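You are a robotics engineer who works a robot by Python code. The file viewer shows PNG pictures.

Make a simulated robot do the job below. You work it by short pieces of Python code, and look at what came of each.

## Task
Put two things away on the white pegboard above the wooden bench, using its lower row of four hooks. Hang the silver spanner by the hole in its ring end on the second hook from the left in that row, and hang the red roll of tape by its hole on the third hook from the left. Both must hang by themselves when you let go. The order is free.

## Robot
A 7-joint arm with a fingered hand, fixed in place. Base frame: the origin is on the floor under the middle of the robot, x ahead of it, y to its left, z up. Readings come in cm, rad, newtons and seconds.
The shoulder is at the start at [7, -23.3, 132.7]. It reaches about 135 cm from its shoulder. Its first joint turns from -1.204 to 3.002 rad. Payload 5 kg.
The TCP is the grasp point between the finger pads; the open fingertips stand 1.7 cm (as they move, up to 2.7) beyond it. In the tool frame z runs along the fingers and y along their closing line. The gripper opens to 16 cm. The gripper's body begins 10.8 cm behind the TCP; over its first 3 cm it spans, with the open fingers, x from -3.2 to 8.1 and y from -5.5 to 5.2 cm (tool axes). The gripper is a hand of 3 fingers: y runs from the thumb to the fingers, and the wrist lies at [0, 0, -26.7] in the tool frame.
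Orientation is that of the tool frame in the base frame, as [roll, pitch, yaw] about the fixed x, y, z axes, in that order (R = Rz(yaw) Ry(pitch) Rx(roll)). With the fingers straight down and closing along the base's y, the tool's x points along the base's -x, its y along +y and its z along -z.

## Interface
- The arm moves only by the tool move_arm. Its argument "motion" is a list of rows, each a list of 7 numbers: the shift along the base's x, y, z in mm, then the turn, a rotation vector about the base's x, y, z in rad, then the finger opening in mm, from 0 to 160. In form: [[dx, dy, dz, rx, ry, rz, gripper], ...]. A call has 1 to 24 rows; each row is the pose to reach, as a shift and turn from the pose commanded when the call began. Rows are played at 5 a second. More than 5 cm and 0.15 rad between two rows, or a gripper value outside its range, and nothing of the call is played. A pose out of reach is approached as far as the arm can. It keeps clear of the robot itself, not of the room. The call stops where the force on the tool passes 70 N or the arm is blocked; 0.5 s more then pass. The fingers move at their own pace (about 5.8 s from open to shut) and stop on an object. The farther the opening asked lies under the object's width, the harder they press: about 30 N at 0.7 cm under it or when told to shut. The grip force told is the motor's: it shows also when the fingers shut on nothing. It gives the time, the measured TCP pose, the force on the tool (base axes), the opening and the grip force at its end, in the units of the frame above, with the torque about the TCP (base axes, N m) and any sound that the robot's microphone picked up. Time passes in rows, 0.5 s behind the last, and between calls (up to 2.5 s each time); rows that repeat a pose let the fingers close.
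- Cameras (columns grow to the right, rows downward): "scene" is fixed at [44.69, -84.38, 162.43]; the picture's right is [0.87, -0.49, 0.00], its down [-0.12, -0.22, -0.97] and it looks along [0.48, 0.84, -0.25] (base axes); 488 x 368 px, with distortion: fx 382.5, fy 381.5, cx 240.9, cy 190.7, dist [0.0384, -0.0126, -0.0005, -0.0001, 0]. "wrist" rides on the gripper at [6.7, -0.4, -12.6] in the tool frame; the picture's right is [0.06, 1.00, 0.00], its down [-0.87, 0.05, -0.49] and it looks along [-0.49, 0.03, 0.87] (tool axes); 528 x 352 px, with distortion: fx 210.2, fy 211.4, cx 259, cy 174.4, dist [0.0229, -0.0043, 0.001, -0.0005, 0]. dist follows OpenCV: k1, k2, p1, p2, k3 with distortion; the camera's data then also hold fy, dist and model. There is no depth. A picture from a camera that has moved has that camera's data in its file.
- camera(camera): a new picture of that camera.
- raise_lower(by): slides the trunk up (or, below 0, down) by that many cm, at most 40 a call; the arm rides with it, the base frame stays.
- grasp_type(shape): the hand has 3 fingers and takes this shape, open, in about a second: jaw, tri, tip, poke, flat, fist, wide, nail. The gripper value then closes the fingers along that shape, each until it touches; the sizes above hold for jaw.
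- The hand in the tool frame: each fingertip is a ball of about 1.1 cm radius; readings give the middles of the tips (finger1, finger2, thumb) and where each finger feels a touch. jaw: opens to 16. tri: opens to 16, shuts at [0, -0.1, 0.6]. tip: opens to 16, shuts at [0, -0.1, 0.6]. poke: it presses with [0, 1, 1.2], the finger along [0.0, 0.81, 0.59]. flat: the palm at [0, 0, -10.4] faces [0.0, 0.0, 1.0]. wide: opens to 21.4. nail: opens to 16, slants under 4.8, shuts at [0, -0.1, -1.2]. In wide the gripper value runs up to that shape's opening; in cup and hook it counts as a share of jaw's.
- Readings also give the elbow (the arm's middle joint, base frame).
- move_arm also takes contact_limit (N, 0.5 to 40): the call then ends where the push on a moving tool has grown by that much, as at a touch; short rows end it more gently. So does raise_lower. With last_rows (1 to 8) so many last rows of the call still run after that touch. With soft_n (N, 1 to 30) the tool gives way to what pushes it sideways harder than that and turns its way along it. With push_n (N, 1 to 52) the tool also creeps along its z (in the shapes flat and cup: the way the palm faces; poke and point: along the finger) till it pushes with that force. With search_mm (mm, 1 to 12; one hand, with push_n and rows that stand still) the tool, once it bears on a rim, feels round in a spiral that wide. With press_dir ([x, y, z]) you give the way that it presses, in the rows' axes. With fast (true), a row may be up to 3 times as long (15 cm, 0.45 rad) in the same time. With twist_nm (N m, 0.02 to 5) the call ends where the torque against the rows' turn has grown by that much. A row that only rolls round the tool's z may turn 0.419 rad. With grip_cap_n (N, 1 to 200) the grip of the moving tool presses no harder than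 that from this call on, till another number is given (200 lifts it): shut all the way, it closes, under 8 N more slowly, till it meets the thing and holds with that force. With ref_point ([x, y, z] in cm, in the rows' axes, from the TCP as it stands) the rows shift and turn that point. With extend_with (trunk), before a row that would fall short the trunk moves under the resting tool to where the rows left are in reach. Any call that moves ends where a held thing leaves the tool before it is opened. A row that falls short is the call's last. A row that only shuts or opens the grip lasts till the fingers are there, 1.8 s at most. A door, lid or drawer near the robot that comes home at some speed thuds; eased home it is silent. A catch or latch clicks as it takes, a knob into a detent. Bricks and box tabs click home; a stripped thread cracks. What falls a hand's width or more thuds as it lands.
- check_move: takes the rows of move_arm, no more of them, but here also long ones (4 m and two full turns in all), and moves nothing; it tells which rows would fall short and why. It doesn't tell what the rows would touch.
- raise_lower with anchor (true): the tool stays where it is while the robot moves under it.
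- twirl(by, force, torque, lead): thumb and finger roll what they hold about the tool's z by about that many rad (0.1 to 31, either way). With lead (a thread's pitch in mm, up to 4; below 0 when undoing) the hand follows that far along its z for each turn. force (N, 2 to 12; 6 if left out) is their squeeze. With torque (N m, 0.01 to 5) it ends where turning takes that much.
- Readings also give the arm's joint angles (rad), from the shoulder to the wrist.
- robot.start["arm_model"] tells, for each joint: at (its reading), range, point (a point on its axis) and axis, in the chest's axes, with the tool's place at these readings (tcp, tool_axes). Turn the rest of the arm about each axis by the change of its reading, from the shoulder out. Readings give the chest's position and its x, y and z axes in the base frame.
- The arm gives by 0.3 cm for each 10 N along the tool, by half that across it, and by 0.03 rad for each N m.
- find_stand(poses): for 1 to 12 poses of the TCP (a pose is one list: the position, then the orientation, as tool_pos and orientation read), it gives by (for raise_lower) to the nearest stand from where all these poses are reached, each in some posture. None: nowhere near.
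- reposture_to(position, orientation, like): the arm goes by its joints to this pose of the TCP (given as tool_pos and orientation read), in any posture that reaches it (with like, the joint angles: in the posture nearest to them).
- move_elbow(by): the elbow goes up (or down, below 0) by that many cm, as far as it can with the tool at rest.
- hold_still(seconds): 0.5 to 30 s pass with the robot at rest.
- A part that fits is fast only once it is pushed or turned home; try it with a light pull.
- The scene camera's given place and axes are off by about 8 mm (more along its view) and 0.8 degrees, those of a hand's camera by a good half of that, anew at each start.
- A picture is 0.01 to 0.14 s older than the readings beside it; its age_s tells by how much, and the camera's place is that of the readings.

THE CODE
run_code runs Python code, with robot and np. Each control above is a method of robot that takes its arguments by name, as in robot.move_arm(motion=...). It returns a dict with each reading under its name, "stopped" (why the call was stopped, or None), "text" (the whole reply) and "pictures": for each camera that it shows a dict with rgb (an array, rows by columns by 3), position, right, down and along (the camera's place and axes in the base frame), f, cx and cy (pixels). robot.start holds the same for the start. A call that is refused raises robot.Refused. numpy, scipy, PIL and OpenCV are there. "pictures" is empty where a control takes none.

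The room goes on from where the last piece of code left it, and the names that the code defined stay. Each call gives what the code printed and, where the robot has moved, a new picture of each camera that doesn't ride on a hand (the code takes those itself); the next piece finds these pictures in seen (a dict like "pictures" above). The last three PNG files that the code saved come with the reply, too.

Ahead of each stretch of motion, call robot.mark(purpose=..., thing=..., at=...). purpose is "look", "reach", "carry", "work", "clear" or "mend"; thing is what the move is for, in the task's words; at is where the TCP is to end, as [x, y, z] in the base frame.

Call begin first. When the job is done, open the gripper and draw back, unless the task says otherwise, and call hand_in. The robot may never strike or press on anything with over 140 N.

Request:
begin()

```text
The code runs in /workdir/runs/start0.
clock: 0.0
tool_pos: [37.19, 30.53, 161.44]
orientation: [3.135, 0.0, -3.141]
wrist_force: [0.0, 0.5, 0.4]
wrist_torque: [0.0, -0.02, -0.04]
finger_gap: 15.98
finger_force: 0.1
shape: jaw
fingertips: [[1.52, 8.92, 0.75], [-1.51, 8.97, 0.63], [0.04, -9.2, 0.52]]
joint angles: [2.962, -0.176, -1.798, 1.368, -1.461, 1.433, 1.456]
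elbow: [17.42, -9.85, 186.22]
trunk travel left (down, up): [-71.7, 22.3]
chest position: [0.24, 0.04, 132.67]
chest axes: [[1.0, 0.0, -0.0019], [0.0, 1.0, 0.0002], [0.0019, -0.0002, 1.0]]
at 0 s; pictures: scene
```

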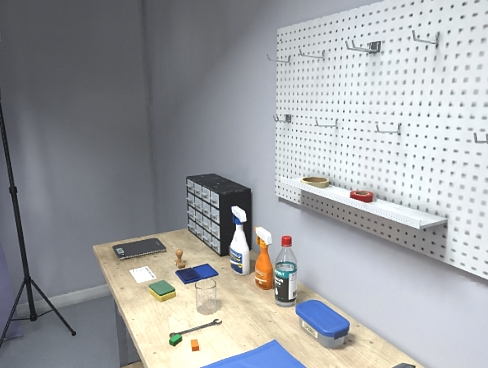

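```python
import cv2, json
from PIL import Image
print({k:v for k,v in robot.start.items() if k not in('pictures','text')})
s=robot.camera(camera="scene")['pictures']['scene']
w=robot.camera(camera="wrist")['pictures']['wrist']
for p in (s,w): print({k:v for k,v in p.items() if k!='rgb'})
def up(img,k,name,box=None):
    im=Image.fromarray(img)
    if box: im=im.crop(box)
    im.resize((im.width*k,im.height*k),Image.BICUBIC).save(name)
up(s['rgb'],3,'s.png'); up(w['rgb'],2,'w.png')
```

```text
{'stopped': None, 'clock': 0.0, 'tool_pos': [37.19, 30.53, 161.44], 'orientation': [3.135, 0.0, -3.141], 'wrist_force': [0.0, 0.5, 0.4], 'wrist_torque': [0.0, -0.02, -0.04], 'finger_gap': 15.98, 'finger_force': 0.1, 'shape': 'jaw', 'fingertips': [[1.52, 8.92, 0.75], [-1.51, 8.97, 0.63], [0.04, -9.2, 0.52]], 'joint angles': [2.962, -0.176, -1.798, 1.368, -1.461, 1.433, 1.456], 'elbow': [17.42, -9.85, 186.22], 'trunk travel left (down, up)': [-71.7, 22.3], 'chest position': [0.24, 0.04, 132.67], 'chest axes': [[1.0, 0.0, -0.0019], [0.0, 1.0, 0.0002], [0.0019, -0.0002, 1.0]], 'arm_model': {'at': [2.96113, -0.17645, -1.79734, 1.36886, -1.46102, 1.43309, 1.45595], 'range': [[-1.15192, 2.96706], [-0.40143, 2.56563], [-2.56563, 2.56563], [0.03491, 2.51327], [-1.46608, 1.46608], [-2.00713, 2.00713], [-3.00197, 3.00197]], 'point': [[6.74, -14.5, 0.07], [6.74, -23.29, 0.07], [9.69, -20.33, 16.39], [17.28, -9.8, 53.69], [27.19, 31.48, 57.0], [36.46, 30.41, 55.74], [36.48, 30.44, 50.24]], 'axis': [[0.0, -1.0, 0.0002], [0.9841, 0.0, -0.1775], [0.1748, 0.1758, 0.9688], [-0.966, 0.2212, 0.1341], [0.133, -0.0201, 0.9909], [0.1147, 0.9934, 0.0048], [0.0035, 0.0044, -1.0]], 'slides': [False, False, False, False, False, False, False], 'tcp': [36.56, 30.53, 29.07], 'tool_axes': [[-1.0, 0.0002, -0.0035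], [0.0001, 1.0, 0.0044], [0.0035, 0.0044, -1.0]]}}
{'position': array([ 44.69, -84.38, 162.43]), 'right': array([ 0.8707, -0.4919,  0.    ]), 'down': array([-0.122 , -0.216 , -0.9687]), 'along': array([ 0.4765,  0.8434, -0.2481]), 'f': 382.5, 'cx': 240.9, 'cy': 190.7, 'fy': 381.5, 'dist': array([ 0.0384, -0.0126, -0.0005, -0.0001,  0.    ]), 'model': 'radial', 'age_s': 0.087}
{'position': array([ 30.64,  29.84, 174.28]), 'right': array([-0.0627,  0.9981,  0.0067]), 'down': array([0.8691, 0.0513, 0.4919]), 'along': array([ 0.4906,  0.0366, -0.8707]), 'f': 210.2, 'cx': 259.0, 'cy': 174.4, 'fy': 211.4, 'dist': array([ 0.0229, -0.0043,  0.001 , -0.0005,  0.    ]), 'model': 'radial', 'age_s': 0.035}
at 0 s; pictures: s.png, w.png
```

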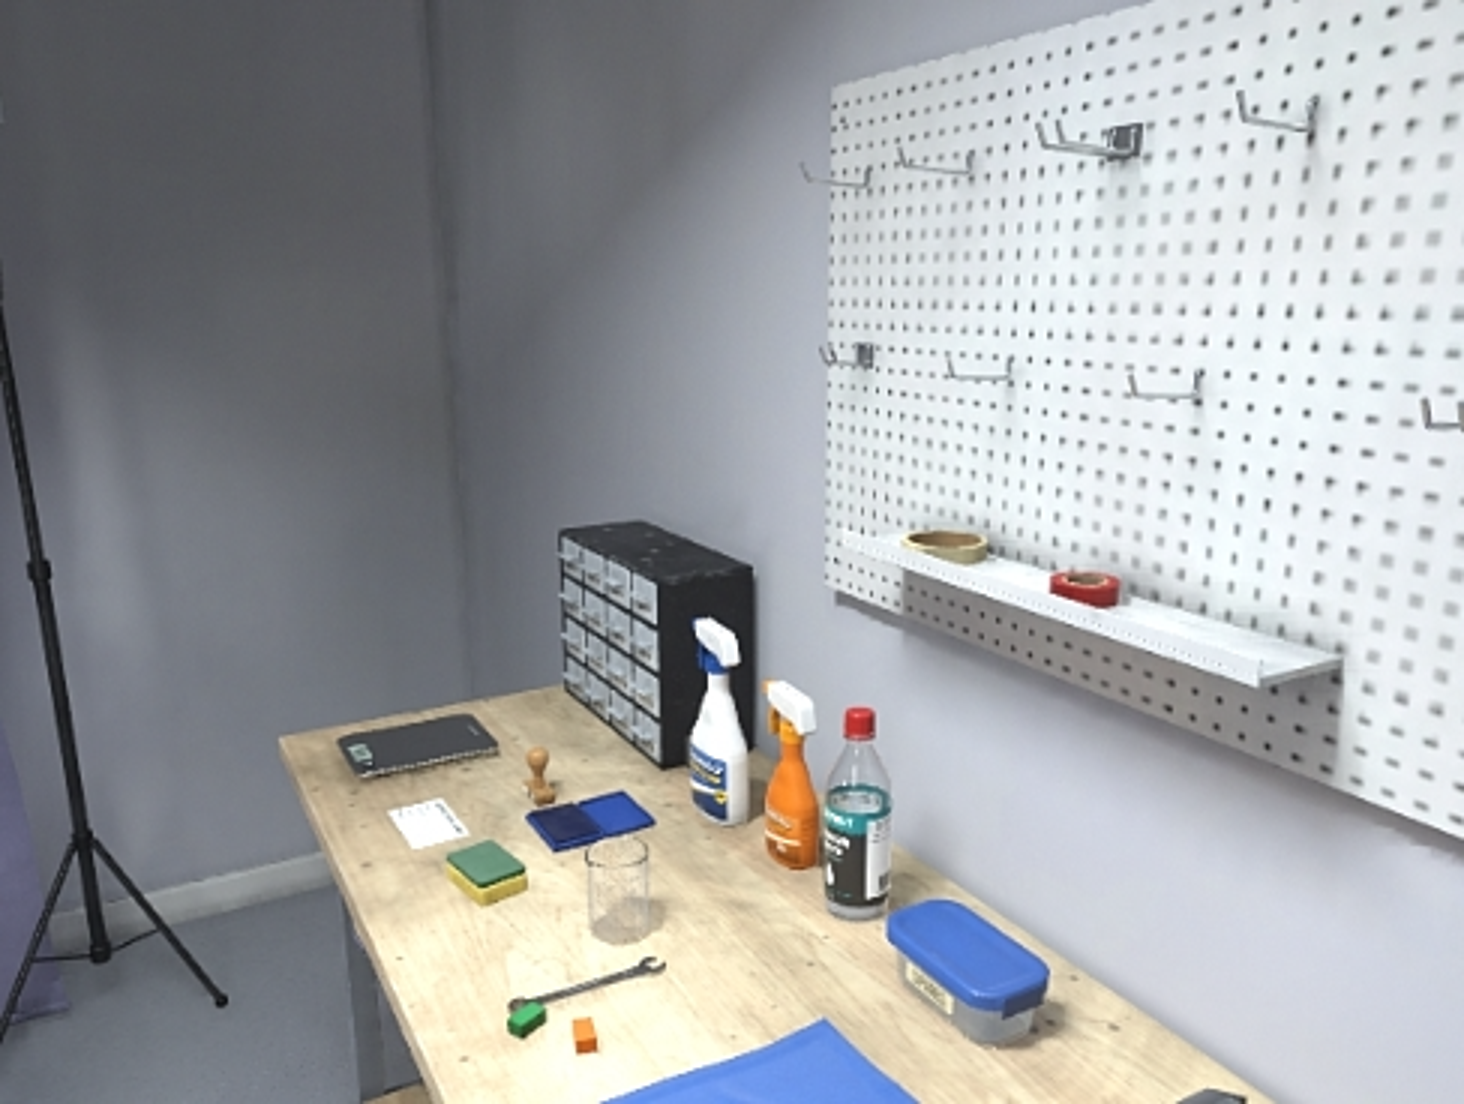

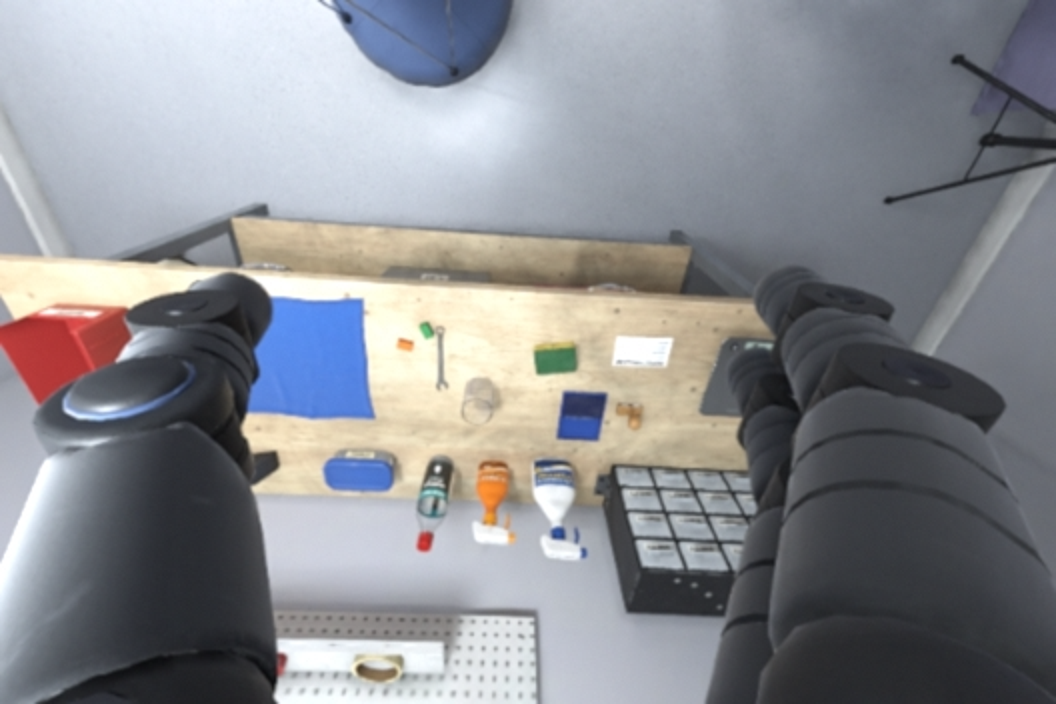

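```python
from scipy.spatial.transform import Rotation as Rot
np.set_printoptions(precision=3,suppress=True)
def K(p): return np.array([[p['f'],0,p['cx']],[0,p['fy'],p['cy']],[0,0,1.]])
def Rc(p): return np.array([p['right'],p['down'],p['along']]).T
def ray(p,u,v):
    n=cv2.undistortPoints(np.array([[[u,v]]],float),K(p),np.array(p['dist']))[0,0]
    d=Rc(p)@np.array([n[0],n[1],1]); return np.array(p['position'],float),d/np.linalg.norm(d)
def proj(p,X):
    X=np.atleast_2d(np.array(X,float)); Xc=(X-p['position'])@Rc(p)
    return cv2.projectPoints(Xc,np.zeros(3),np.zeros(3),K(p),np.array(p['dist']))[0][:,0]
def tri(*obs):
    A=np.zeros((3,3));b=np.zeros(3);rs=[ray(*o) for o in obs]
    for o,d in rs:
        M=np.eye(3)-np.outer(d,d);A+=M;b+=M@o
    X=np.linalg.solve(A,b)
    return X,[round(float(np.linalg.norm(np.cross(X-o,d))),2) for o,d in rs]
def plane(p,u,v,ax,val):
    o,d=ray(p,u,v); return o+d*(val-o[ax])/d[ax]
s0,w0=s,w
S=lambda u,v:(s0,(u+.5)/3-.5,(v+.5)/3-.5)
W=lambda u,v:(w0,(u+.5)/2-.5,(v+.5)/2-.5)
for n,a,b in [('ring',(518,1004),(440,329)),('jaw',(652,966),(442,386)),('orange',(584,1030),(405,344)),('green',(527,1015),(427,330)),('cap',(860,712),(424,546)),('boardBL',(826,589),(536,615)),('masking',(945,540),(378,670)),('sponge',(486,860),(556,361)),('card',(428,823),(642,352))]:
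    print(n,*tri(S(*a),W(*b)))
up(s0['rgb'],10,'a.png',(155,270,245,365))
up(s0['rgb'],6,'b.png',(265,95,488,235))
up(w0['rgb'],10,'c.png',(180,140,270,225))
```

```text
ring [75.718 15.464 89.972] [1.53, 1.53]
jaw [91.162 15.398 89.474] [1.22, 1.22]
orange [79.68   7.492 90.542] [1.5, 1.5]
green [75.764 12.65  90.49 ] [1.43, 1.43]
cap [117.488  14.352 113.909] [1.2, 1.2]
boardBL [130.703  40.422 120.562] [1.04, 1.04]
masking [124.68    9.319 134.281] [0.91, 0.91]
sponge [81.261 42.194 92.019] [1.49, 1.49]
card [79.596 62.818 88.508] [1.42, 1.42]
at 0 s; pictures: a.png, b.png, c.png
```

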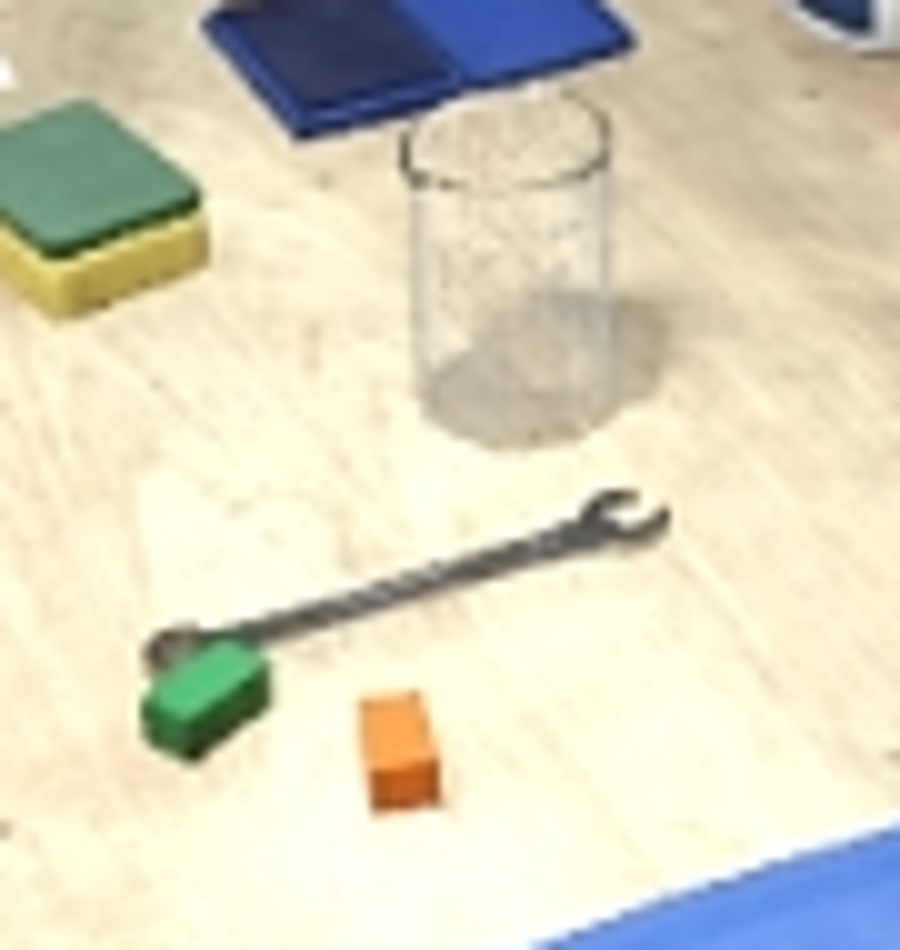

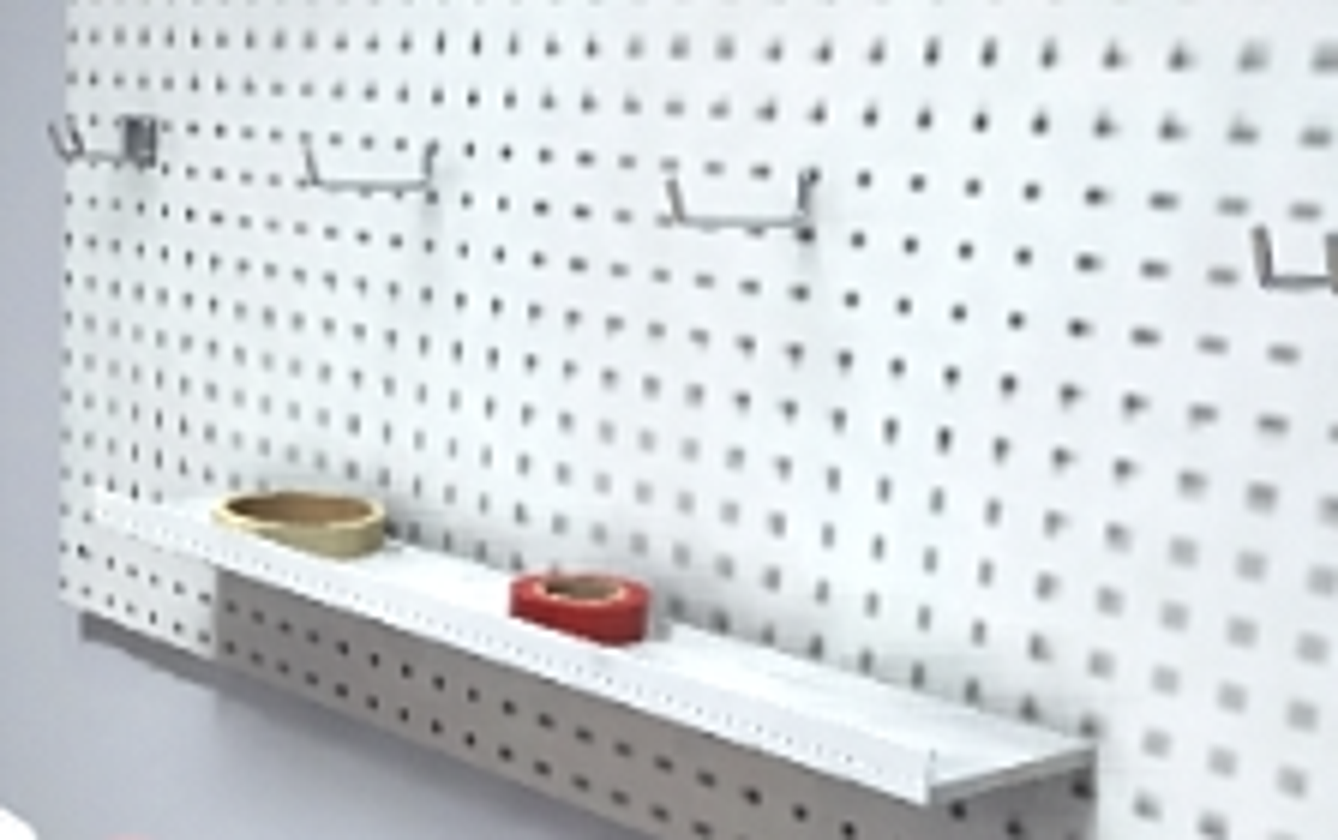

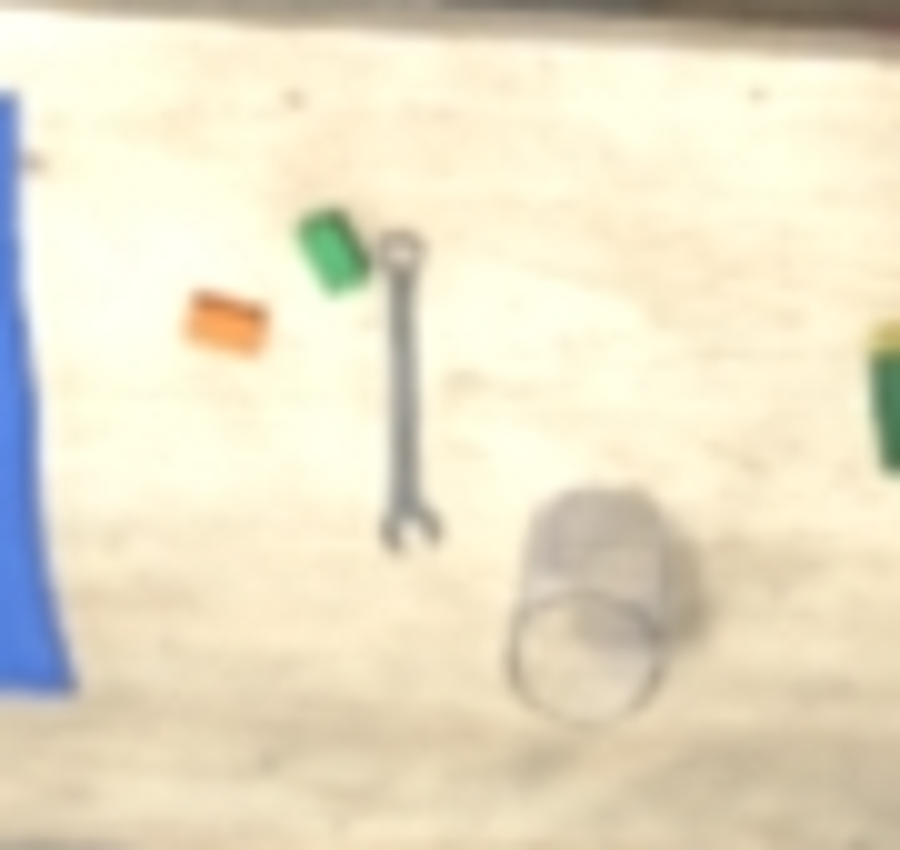

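```python
def Rof(o): return Rot.from_euler('xyz',o)
Rdown=Rot.from_matrix(np.array([[-1,0,0],[0,1,0],[0,0,-1.]]).T)
def Rfw(deg,yaw=0):
    a=np.radians(deg); z=np.array([np.cos(a),0,-np.sin(a)]); x=np.array([np.sin(a),0,np.cos(a)])
    return Rot.from_euler('z',yaw,degrees=True)*Rot.from_matrix(np.array([x,np.cross(z,x),z]).T)
cur_p=np.array(robot.start['tool_pos']); cur_R=Rof(robot.start['orientation'])
def row(p,R,g): return [*((np.array(p)-cur_p)*10).tolist(),*(R*cur_R.inv()).as_rotvec().tolist(),float(g)]
print(robot.check_move(motion=[row([82,16,110],Rdown,30),row([82,16,90],Rdown,30)])['text'])
for n,uv in [('h2base',(1008,375)),('h3base',(1197,394))]: print(n,plane(*S(*uv),0,130.5))
print(plane(*S(1085,580),0,124.7))
poses=[[82,16,90,*Rdown.as_euler('xyz')],[117,10,149,*Rfw(55).as_euler('xyz')],[124,10,145,*Rfw(15).as_euler('xyz')],[124,-10,134,*Rfw(40).as_euler('xyz')],[125,-12,152,*Rfw(-15).as_euler('xyz')]]
print(robot.find_stand(poses=[[float(x) for x in p] for p in poses])['text'])
am=robot.start['arm_model']
def fk(q,chest=np.array([0.24,0.04,132.67])):
    R=np.eye(3);t=np.zeros(3);pts=[]
    for i in range(7):
        a=np.array(am['axis'][i]);a/=np.linalg.norm(a);p=np.array(am['point'][i])
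        pts.append(R@p+t+chest)
        Ri=Rot.from_rotvec(a*(q[i]-am['at'][i])).as_matrix()
        t=t+R@(p-Ri@p);R=R@Ri
    return R@np.array(am['tcp'])+t+chest,R@np.array(am['tool_axes']).T,np.array(pts)
from scipy.optimize import least_squares
lo,hi=np.array(am['range']).T
def ik(p,R,q0,chest=np.array([0.24,0.04,132.67]),wq=0.05):
    def f(q):
        P,M,_=fk(q,chest); return np.r_[P-p,30*(Rot.from_matrix(M)*R.inv()).as_rotvec(),wq*(q-q0)]
    r=least_squares(f,np.clip(q0,lo+1e-3,hi-1e-3),bounds=(lo,hi)); return r.x,np.linalg.norm(r.fun[:6])
q=np.array(am['at'])
for t in np.linspace(0,1,6):
    q,e=ik(cur_p+(np.array([82,16,90])-cur_p)*t,Rdown,q);print(q,round(e,2),fk(q)[2][3])
for p in poses[1:]:
    for j7 in (-1.5,1.5):
        q0=q.copy();q0[6]=j7
        q2,e=ik(np.array(p[:3]),Rof(p[3:]),q0);print(p[:3],q2,round(e,2),fk(q2)[2][3])
```

```text
every row is in reach
fingertips at the last pose, as now bent (base frame): [[80.3, 25.0, 89.4], [83.3, 25.0, 89.4], [81.8, 6.8, 89.7]]
h2base [130.5     7.052 152.668]
h3base [130.5   -16.36  152.596]
[124.7   -10.905 135.298]
by: 20.0
[ 2.959 -0.18  -1.806  1.369 -1.458  1.436  1.451] 0.0 [ 17.672  -9.562 186.28 ]
[ 2.636 -0.055 -1.684  1.622 -1.27   1.051  1.786] 0.0 [ 34.315 -16.424 181.467]
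[ 2.433 -0.02  -1.788  1.729 -1.161  0.813  1.827] 0.0 [ 43.998 -18.423 174.865]
[ 2.254 -0.019 -1.949  1.719 -1.074  0.621  1.764] 0.0 [ 51.287 -18.675 167.15 ]
[ 2.074 -0.04  -2.119  1.599 -0.988  0.489  1.644] 0.0 [ 56.926 -17.769 158.106]
[ 1.88  -0.085 -2.277  1.368 -0.898  0.442  1.494] 0.0 [ 60.768 -15.632 147.466]
[117, 10, 149] [ 2.119 -0.298 -2.566  0.32  -0.965  0.848 -2.178] 2.54 [ 53.892  -4.793 157.775]
[117, 10, 149] [ 1.9   -0.269 -0.153  0.117 -0.452 -1.4    2.316] 0.0 [ 56.826  -7.778 153.812]
[124, 10, 145] [ 2.19  -0.163 -2.557  0.922 -0.544 -0.145 -1.774] 0.0 [ 53.616 -12.091 162.213]
[124, 10, 145] [ 1.579  0.058 -1.026  0.934 -0.479 -0.975  2.982] 0.0 [ 63.208 -23.27  135.269]
[124, -10, 134] [ 2.143  0.059 -2.554  0.908 -0.564  0.268 -1.984] 0.0 [ 55.851 -24.485 160.637]
[124, -10, 134] [ 1.533  0.143 -0.649  0.759 -1.032 -1.004  3.002] 0.0 [ 62.964 -28.968 133.746]
[125, -12, 152] [ 2.176  0.195 -2.566  1.187 -0.045 -0.793 -2.143] 0.0 [ 54.346 -32.133 161.82 ]
[125, -12, 152] [ 1.468  0.394 -1.169  1.18   0.24  -0.668  2.615] 0.0 [ 60.041 -41.614 128.834]
at 0 s; pictures: scene
```

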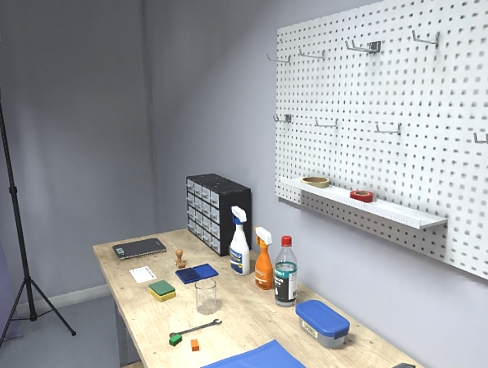

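```python
log=[];pics=[w0]
def show(r):
    print({k:r[k] for k in r if k in('stopped','clock','tool_pos','orientation','wrist_force','wrist_torque','finger_gap','finger_force','fingertips','joint angles','trunk travel left (down, up)') or 'touch' in k or 'sound' in k})
cur_g=160.
def mkrows(p,R,g=None,step=4.0,astep=0.12,n=None,ease=True):
    p=np.array(p,float); g=cur_g if g is None else g
    d=p-cur_p; rv=(R*cur_R.inv()).as_rotvec()
    if n is None: n=max(1,int(np.ceil((1.2 if ease else 1)*max(np.linalg.norm(d)/step,np.linalg.norm(rv)/astep))))
    t=np.arange(1,n+1)/n
    if ease: t=0.6*t+0.4*(3*t**2-2*t**3)
    return [[*(d*10*k).tolist(),*(rv*k).tolist(),float(g)] for k in t]
def play(rows,**kw):
    global cur_p,cur_R,cur_g,last
    r=robot.move_arm(motion=rows,**kw); last=r; log.append(r)
    if r['stopped'] or 'push_n' in kw or 'soft_n' in kw:
        cur_p=np.array(r['tool_pos']);cur_R=Rof(r['orientation'])
    else:
        cur_p=cur_p+np.array(rows[-1][:3])/10; cur_R=Rot.from_rotvec(rows[-1][3:6])*cur_R
    cur_g=rows[-1][6]; show(r); return r
def go(p,R,g=None,step=4.0,astep=0.12,n=None,ease=True,**kw): return play(mkrows(p,R,g,step,astep,n,ease),**kw)
def snap(name=None,k=2):
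    r=robot.camera(camera='wrist'); p=r['pictures']['wrist']
    p['tp']=np.array(r.get('tool_pos',last['tool_pos']));p['tR']=Rof(r.get('orientation',last['orientation']))
    pics.append(p)
    if name: up(p['rgb'],k,name)
    print('pic',len(pics)-1); return p
w0['tp']=np.array(robot.start['tool_pos']);w0['tR']=Rof(robot.start['orientation'])
robot.mark(purpose='reach',thing='silver spanner',at=[82.5,16,91])
r=robot.grasp_type(shape='nail');show(r)
r=go([70,19,125],Rdown,60);snap('a.png')
r=go([81,16,104],Rdown,30);snap('b.png');print(r['text'])
```

```text
{'stopped': None, 'clock': 0.9, 'tool_pos': [37.22, 30.55, 161.46], 'orientation': [3.135, -0.002, -3.141], 'wrist_force': [0.1, -0.3, 1.2], 'wrist_torque': [0.04, 0.0, 0.04], 'finger_gap': 15.98, 'finger_force': 0.1, 'fingertips': [[1.52, 8.92, 0.75], [-1.51, 8.97, 0.63], [0.04, -9.2, 0.52]], 'joint angles': [2.962, -0.178, -1.799, 1.368, -1.461, 1.436, 1.454], 'trunk travel left (down, up)': [-71.7, 22.3]}
{'stopped': None, 'clock': 5.3, 'tool_pos': [70.13, 19.14, 125.12], 'orientation': [3.141, 0.001, -3.141], 'wrist_force': [1.0, 0.2, 0.4], 'wrist_torque': [0.02, 0.02, -0.01], 'finger_gap': 5.97, 'finger_force': 0.0, 'fingertips': [[1.52, 3.99, -0.26], [-1.51, 4.02, -0.33], [-0.07, -4.17, -0.39]], 'joint angles': [2.354, -0.016, -2.04, 1.6, -1.061, 0.766, 1.63], 'trunk travel left (down, up)': [-71.7, 22.3]}
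pic 1
{'stopped': None, 'clock': 7.5, 'tool_pos': [80.81, 16.0, 104.3], 'orientation': [3.141, -0.001, -3.141], 'wrist_force': [-0.9, 0.0, 0.6], 'wrist_torque': [0.01, -0.02, -0.03], 'finger_gap': 3.09, 'finger_force': 0.0, 'fingertips': [[1.54, 2.52, -1.12], [-1.52, 2.48, -1.24], [0.06, -2.76, -1.28]], 'joint angles': [2.087, -0.058, -2.231, 1.459, -0.932, 0.581, 1.534], 'trunk travel left (down, up)': [-71.7, 22.3]}
pic 2
clock: 7.5
tool_pos: [80.81, 16.0, 104.3]
orientation: [3.141, -0.001, -3.141]
wrist_force: [-0.9, 0.0, 0.6]
wrist_torque: [0.01, -0.02, -0.03]
finger_gap: 3.09
finger_force: 0.0
shape: nail
fingertips: [[1.54, 2.52, -1.12], [-1.52, 2.48, -1.24], [0.06, -2.76, -1.28]]
joint angles: [2.087, -0.058, -2.231, 1.459, -0.932, 0.581, 1.534]
elbow: [56.71, -17.43, 158.34]
joints allow a turn about the tool's z of: [1.571, -4.712]
trunk travel left (down, up): [-71.7, 22.3]
chest position: [0.7, -0.17, 132.73]
chest axes: [[1.0, 0.0, -0.0052], [0.0, 1.0, 0.0011], [0.0052, -0.0011, 1.0]]
at 7 s; pictures: scene, a.png, b.png
```

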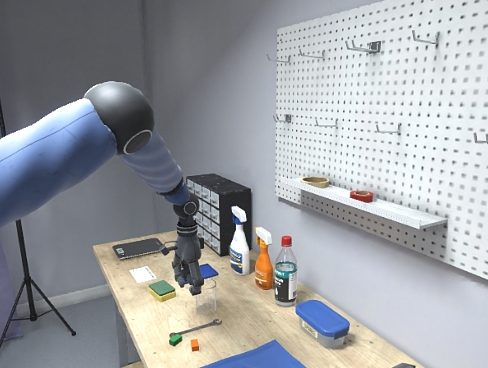

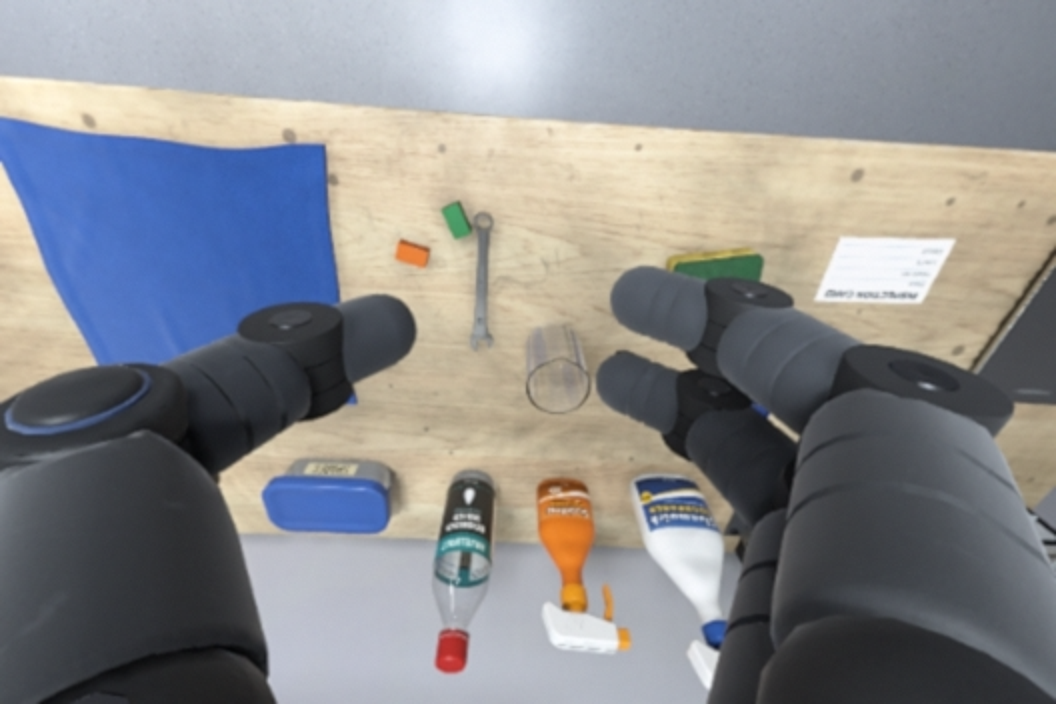

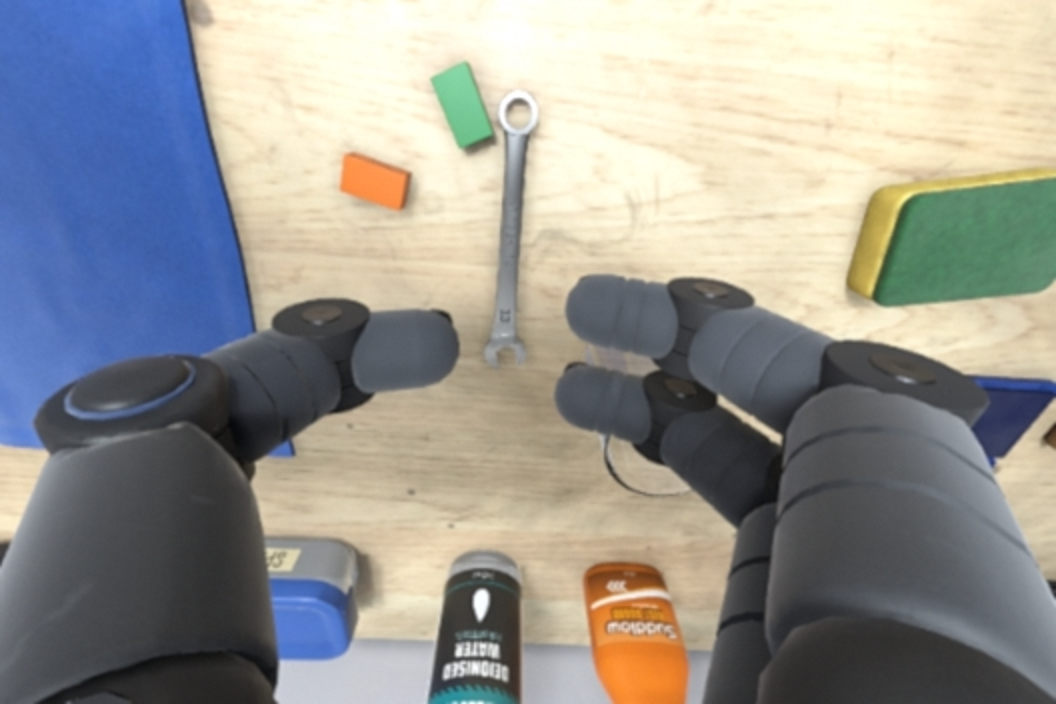

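```python
def P(i,u,v,k=2,o=(0,0)): return (pics[i],o[0]+(u+.5)/k-.5,o[1]+(v+.5)/k-.5)
print(tri(P(0,440,329),P(1,483,221),P(2,518,113)))
print(tri(P(1,483,221),P(2,518,113)))
print(tri(P(1,482,340),P(2,505,348)))
def ortho(p,z,xr,yr,res):
    xs=np.arange(*xr,res);ys=np.arange(*yr,res)
    X,Y=np.meshgrid(xs,ys,indexing='ij')
    uv=proj(p,np.c_[X.ravel(),Y.ravel(),np.full(X.size,z)]).reshape(*X.shape,2).astype(np.float32)
    return cv2.remap(p['rgb'],uv[...,0],uv[...,1],cv2.INTER_CUBIC)
Image.fromarray(np.hstack([ortho(pics[i],90,(68,98),(4,24),0.04) for i in range(3)])).save('a.png')
def overlay(p,tips,name,k=4,box=(150,20,350,240)):
    im=np.array(Image.fromarray(p['rgb']).crop(box).resize(((box[2]-box[0])*k,(box[3]-box[1])*k),Image.BICUBIC))
    for t in tips:
        X=p['tp']+p['tR'].apply(t); d=X-p['position'];d/=np.linalg.norm(d)
        a=np.cross(d,[1,0.2,0.1]);a/=np.linalg.norm(a);b=np.cross(d,a)
        for th in np.linspace(0,6.28,40):
            u=proj(p,X+1.1*(a*np.cos(th)+b*np.sin(th)))[0]
            cv2.circle(im,(int((u[0]-box[0]+.5)*k),int((u[1]-box[1]+.5)*k)),1,(255,0,0),-1)
    Image.fromarray(im).save(name)
overlay(pics[2],last['fingertips'],'b.png')
for p in pics: print(p['tR'].inv().apply(p['position']-p['tp']),p['tR'].inv().apply(p['along']))
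```

```text
(array([74.412, 15.486, 89.289]), [0.1, 0.07, 0.12])
(array([74.391, 15.538, 89.715]), [0.07, 0.07])
(array([89.751, 15.577, 89.227]), [0.05, 0.05])
[  6.55   -0.601 -12.844] [-0.491  0.031  0.871]
[  6.698  -0.428 -12.747] [-0.49   0.031  0.872]
[  6.543  -0.409 -12.674] [-0.49   0.031  0.871]
at 7 s; pictures: a.png, b.png
```

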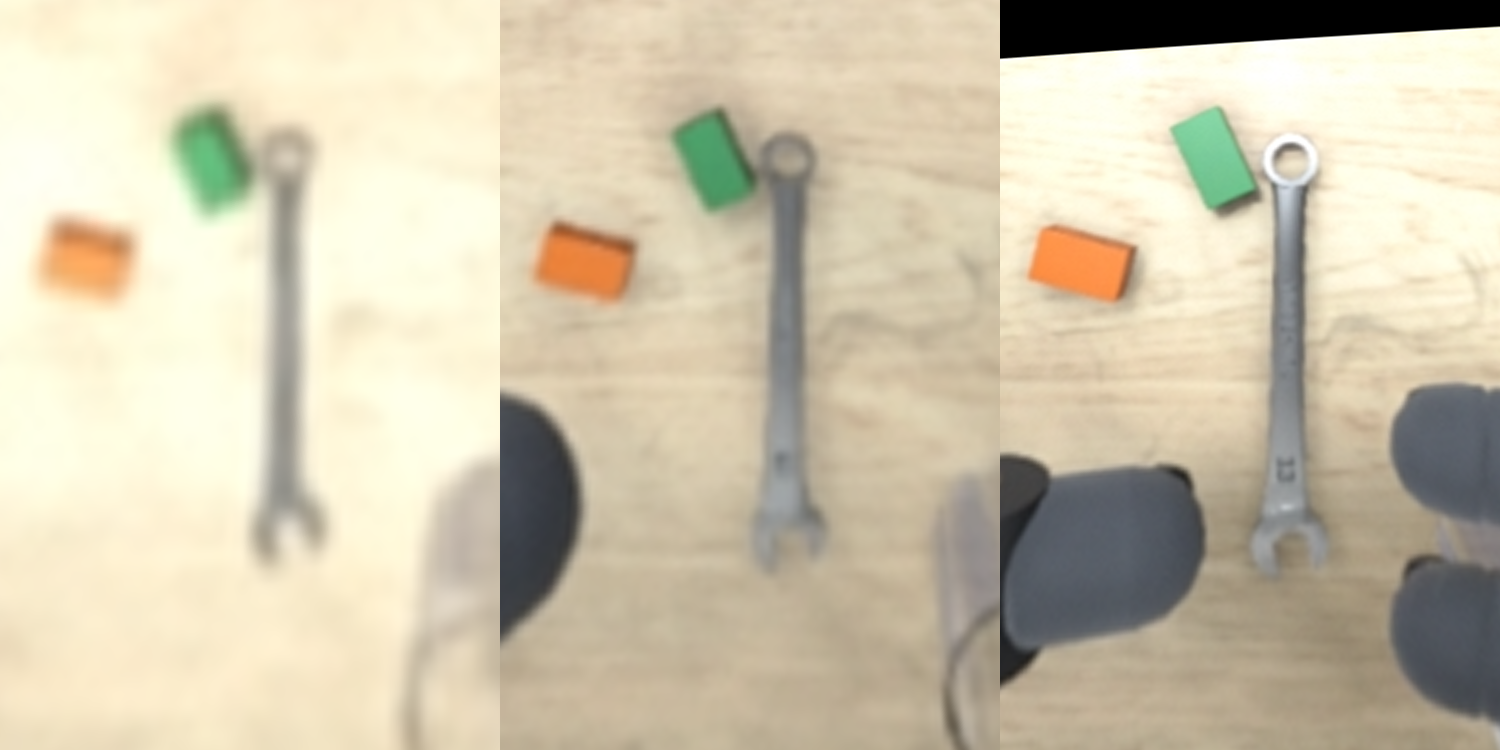

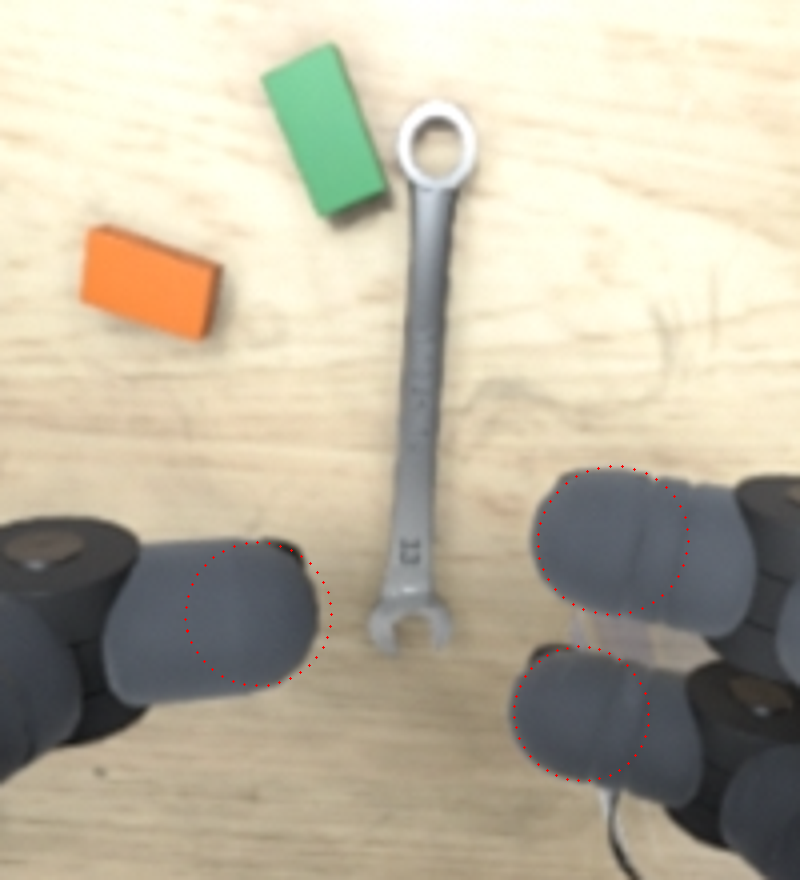

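```python
robot.mark(purpose='reach',thing='silver spanner',at=[81,15.8,90])
r=go([81,15.8,91.2],Rdown,24,step=3);snap('a.png');overlay(pics[-1],last['fingertips'],'b.png',box=(150,0,350,240))
print(pics[-1]['position'])
```

```text
{'stopped': None, 'clock': 9.2, 'tool_pos': [80.94, 15.97, 91.24], 'orientation': [3.141, 0.001, -3.141], 'wrist_force': [-0.3, 0.4, -0.1], 'wrist_torque': [0.04, -0.02, 0.04], 'finger_gap': 2.28, 'finger_force': 0.0, 'fingertips': [[1.53, 2.11, -1.14], [-1.5, 2.2, -1.23], [-0.07, -2.29, -1.24]], 'joint angles': [1.901, -0.061, -2.236, 1.421, -0.932, 0.417, 1.508], 'trunk travel left (down, up)': [-71.7, 22.3]}
pic 3
[ 74.3   15.38 104.01]
at 9 s; pictures: scene, a.png, b.png
```

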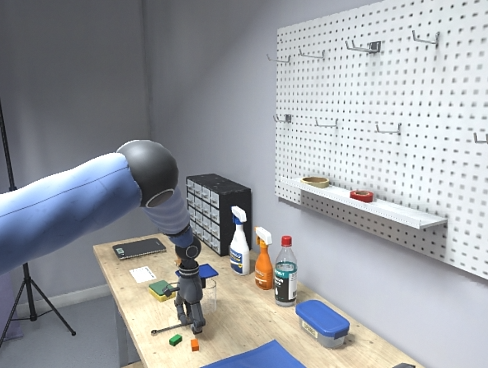

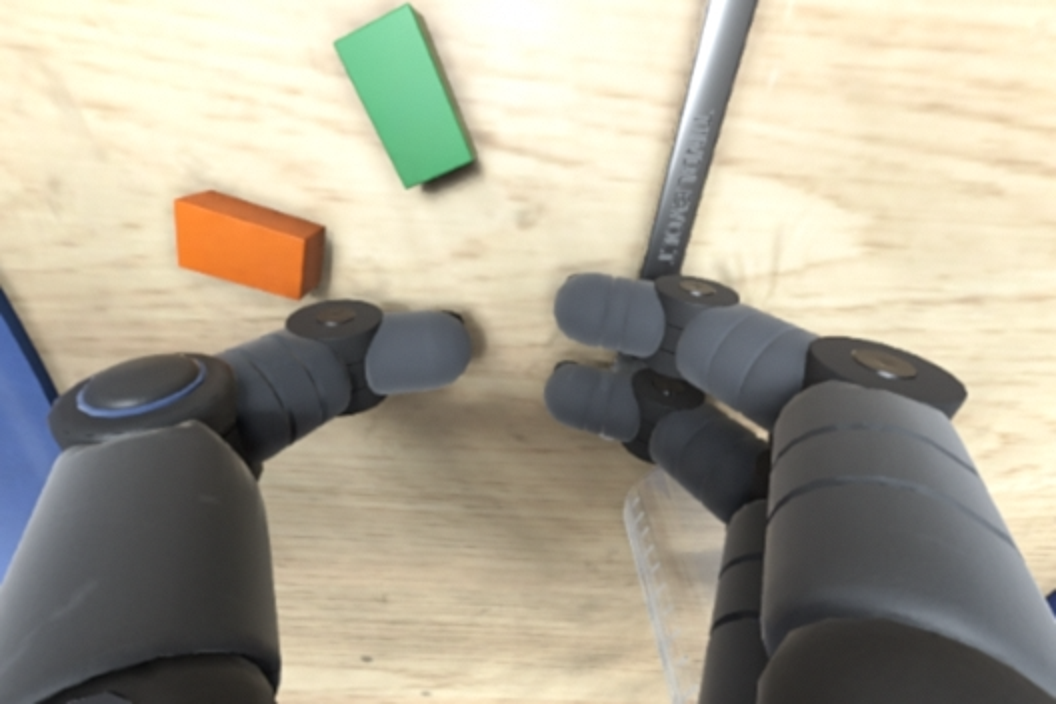

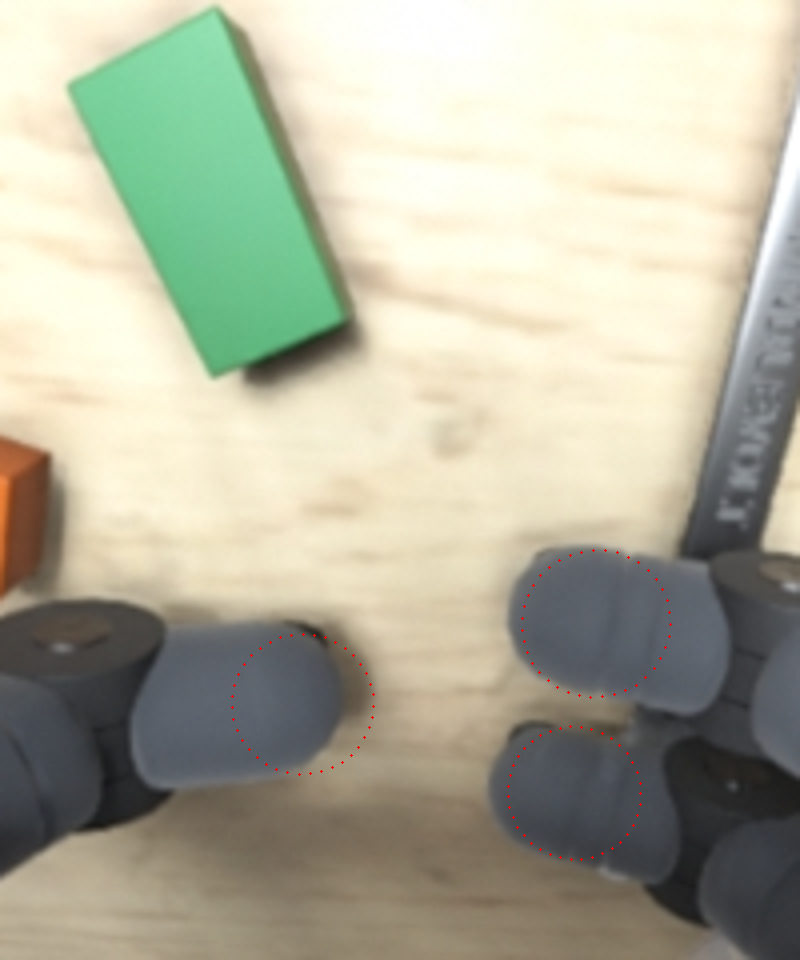

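```python
print(last['text'])
snap();s1=robot.camera(camera='scene')['pictures']['scene']
Image.fromarray(np.hstack([ortho(pics[i],90,(64,98),(8,32),0.04) for i in (2,4)])).save('a.png')
Image.fromarray(np.hstack([ortho(p,90,(64,98),(4,32),0.04) for p in (s0,s1)])).save('b.png')
up(s1['rgb'],9,'c.png',(135,260,245,360))
print(tri(P(2,463,150),P(3,406,189)),tri(P(2,343,154),P(3,175,200)))
for uv in [(732,2),(662,270)]: print(plane(*P(3,*uv),2,89.9))
```

```text
clock: 9.2
tool_pos: [80.94, 15.97, 91.24]
orientation: [3.141, 0.001, -3.141]
wrist_force: [-0.3, 0.4, -0.1]
wrist_torque: [0.04, -0.02, 0.04]
finger_gap: 2.28
finger_force: 0.0
shape: nail
fingertips: [[1.53, 2.11, -1.14], [-1.5, 2.2, -1.23], [-0.07, -2.29, -1.24]]
joint angles: [1.901, -0.061, -2.236, 1.421, -0.932, 0.417, 1.508]
elbow: [60.76, -16.95, 148.54]
joints allow a turn about the tool's z of: [1.745, -4.712]
trunk travel left (down, up): [-71.7, 22.3]
chest position: [0.73, -0.17, 132.73]
chest axes: [[1.0, 0.0, -0.0054], [0.0, 1.0, 0.001], [0.0054, -0.001, 1.0]]
pic 4
(array([76.109, 12.908, 93.646]), [0.06, 0.06]) (array([76.935,  6.446, 92.261]), [0.05, 0.05])
[71.579 20.79  89.9  ]
[78.794 20.662 89.9  ]
at 9 s; pictures: a.png, b.png, c.png
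```

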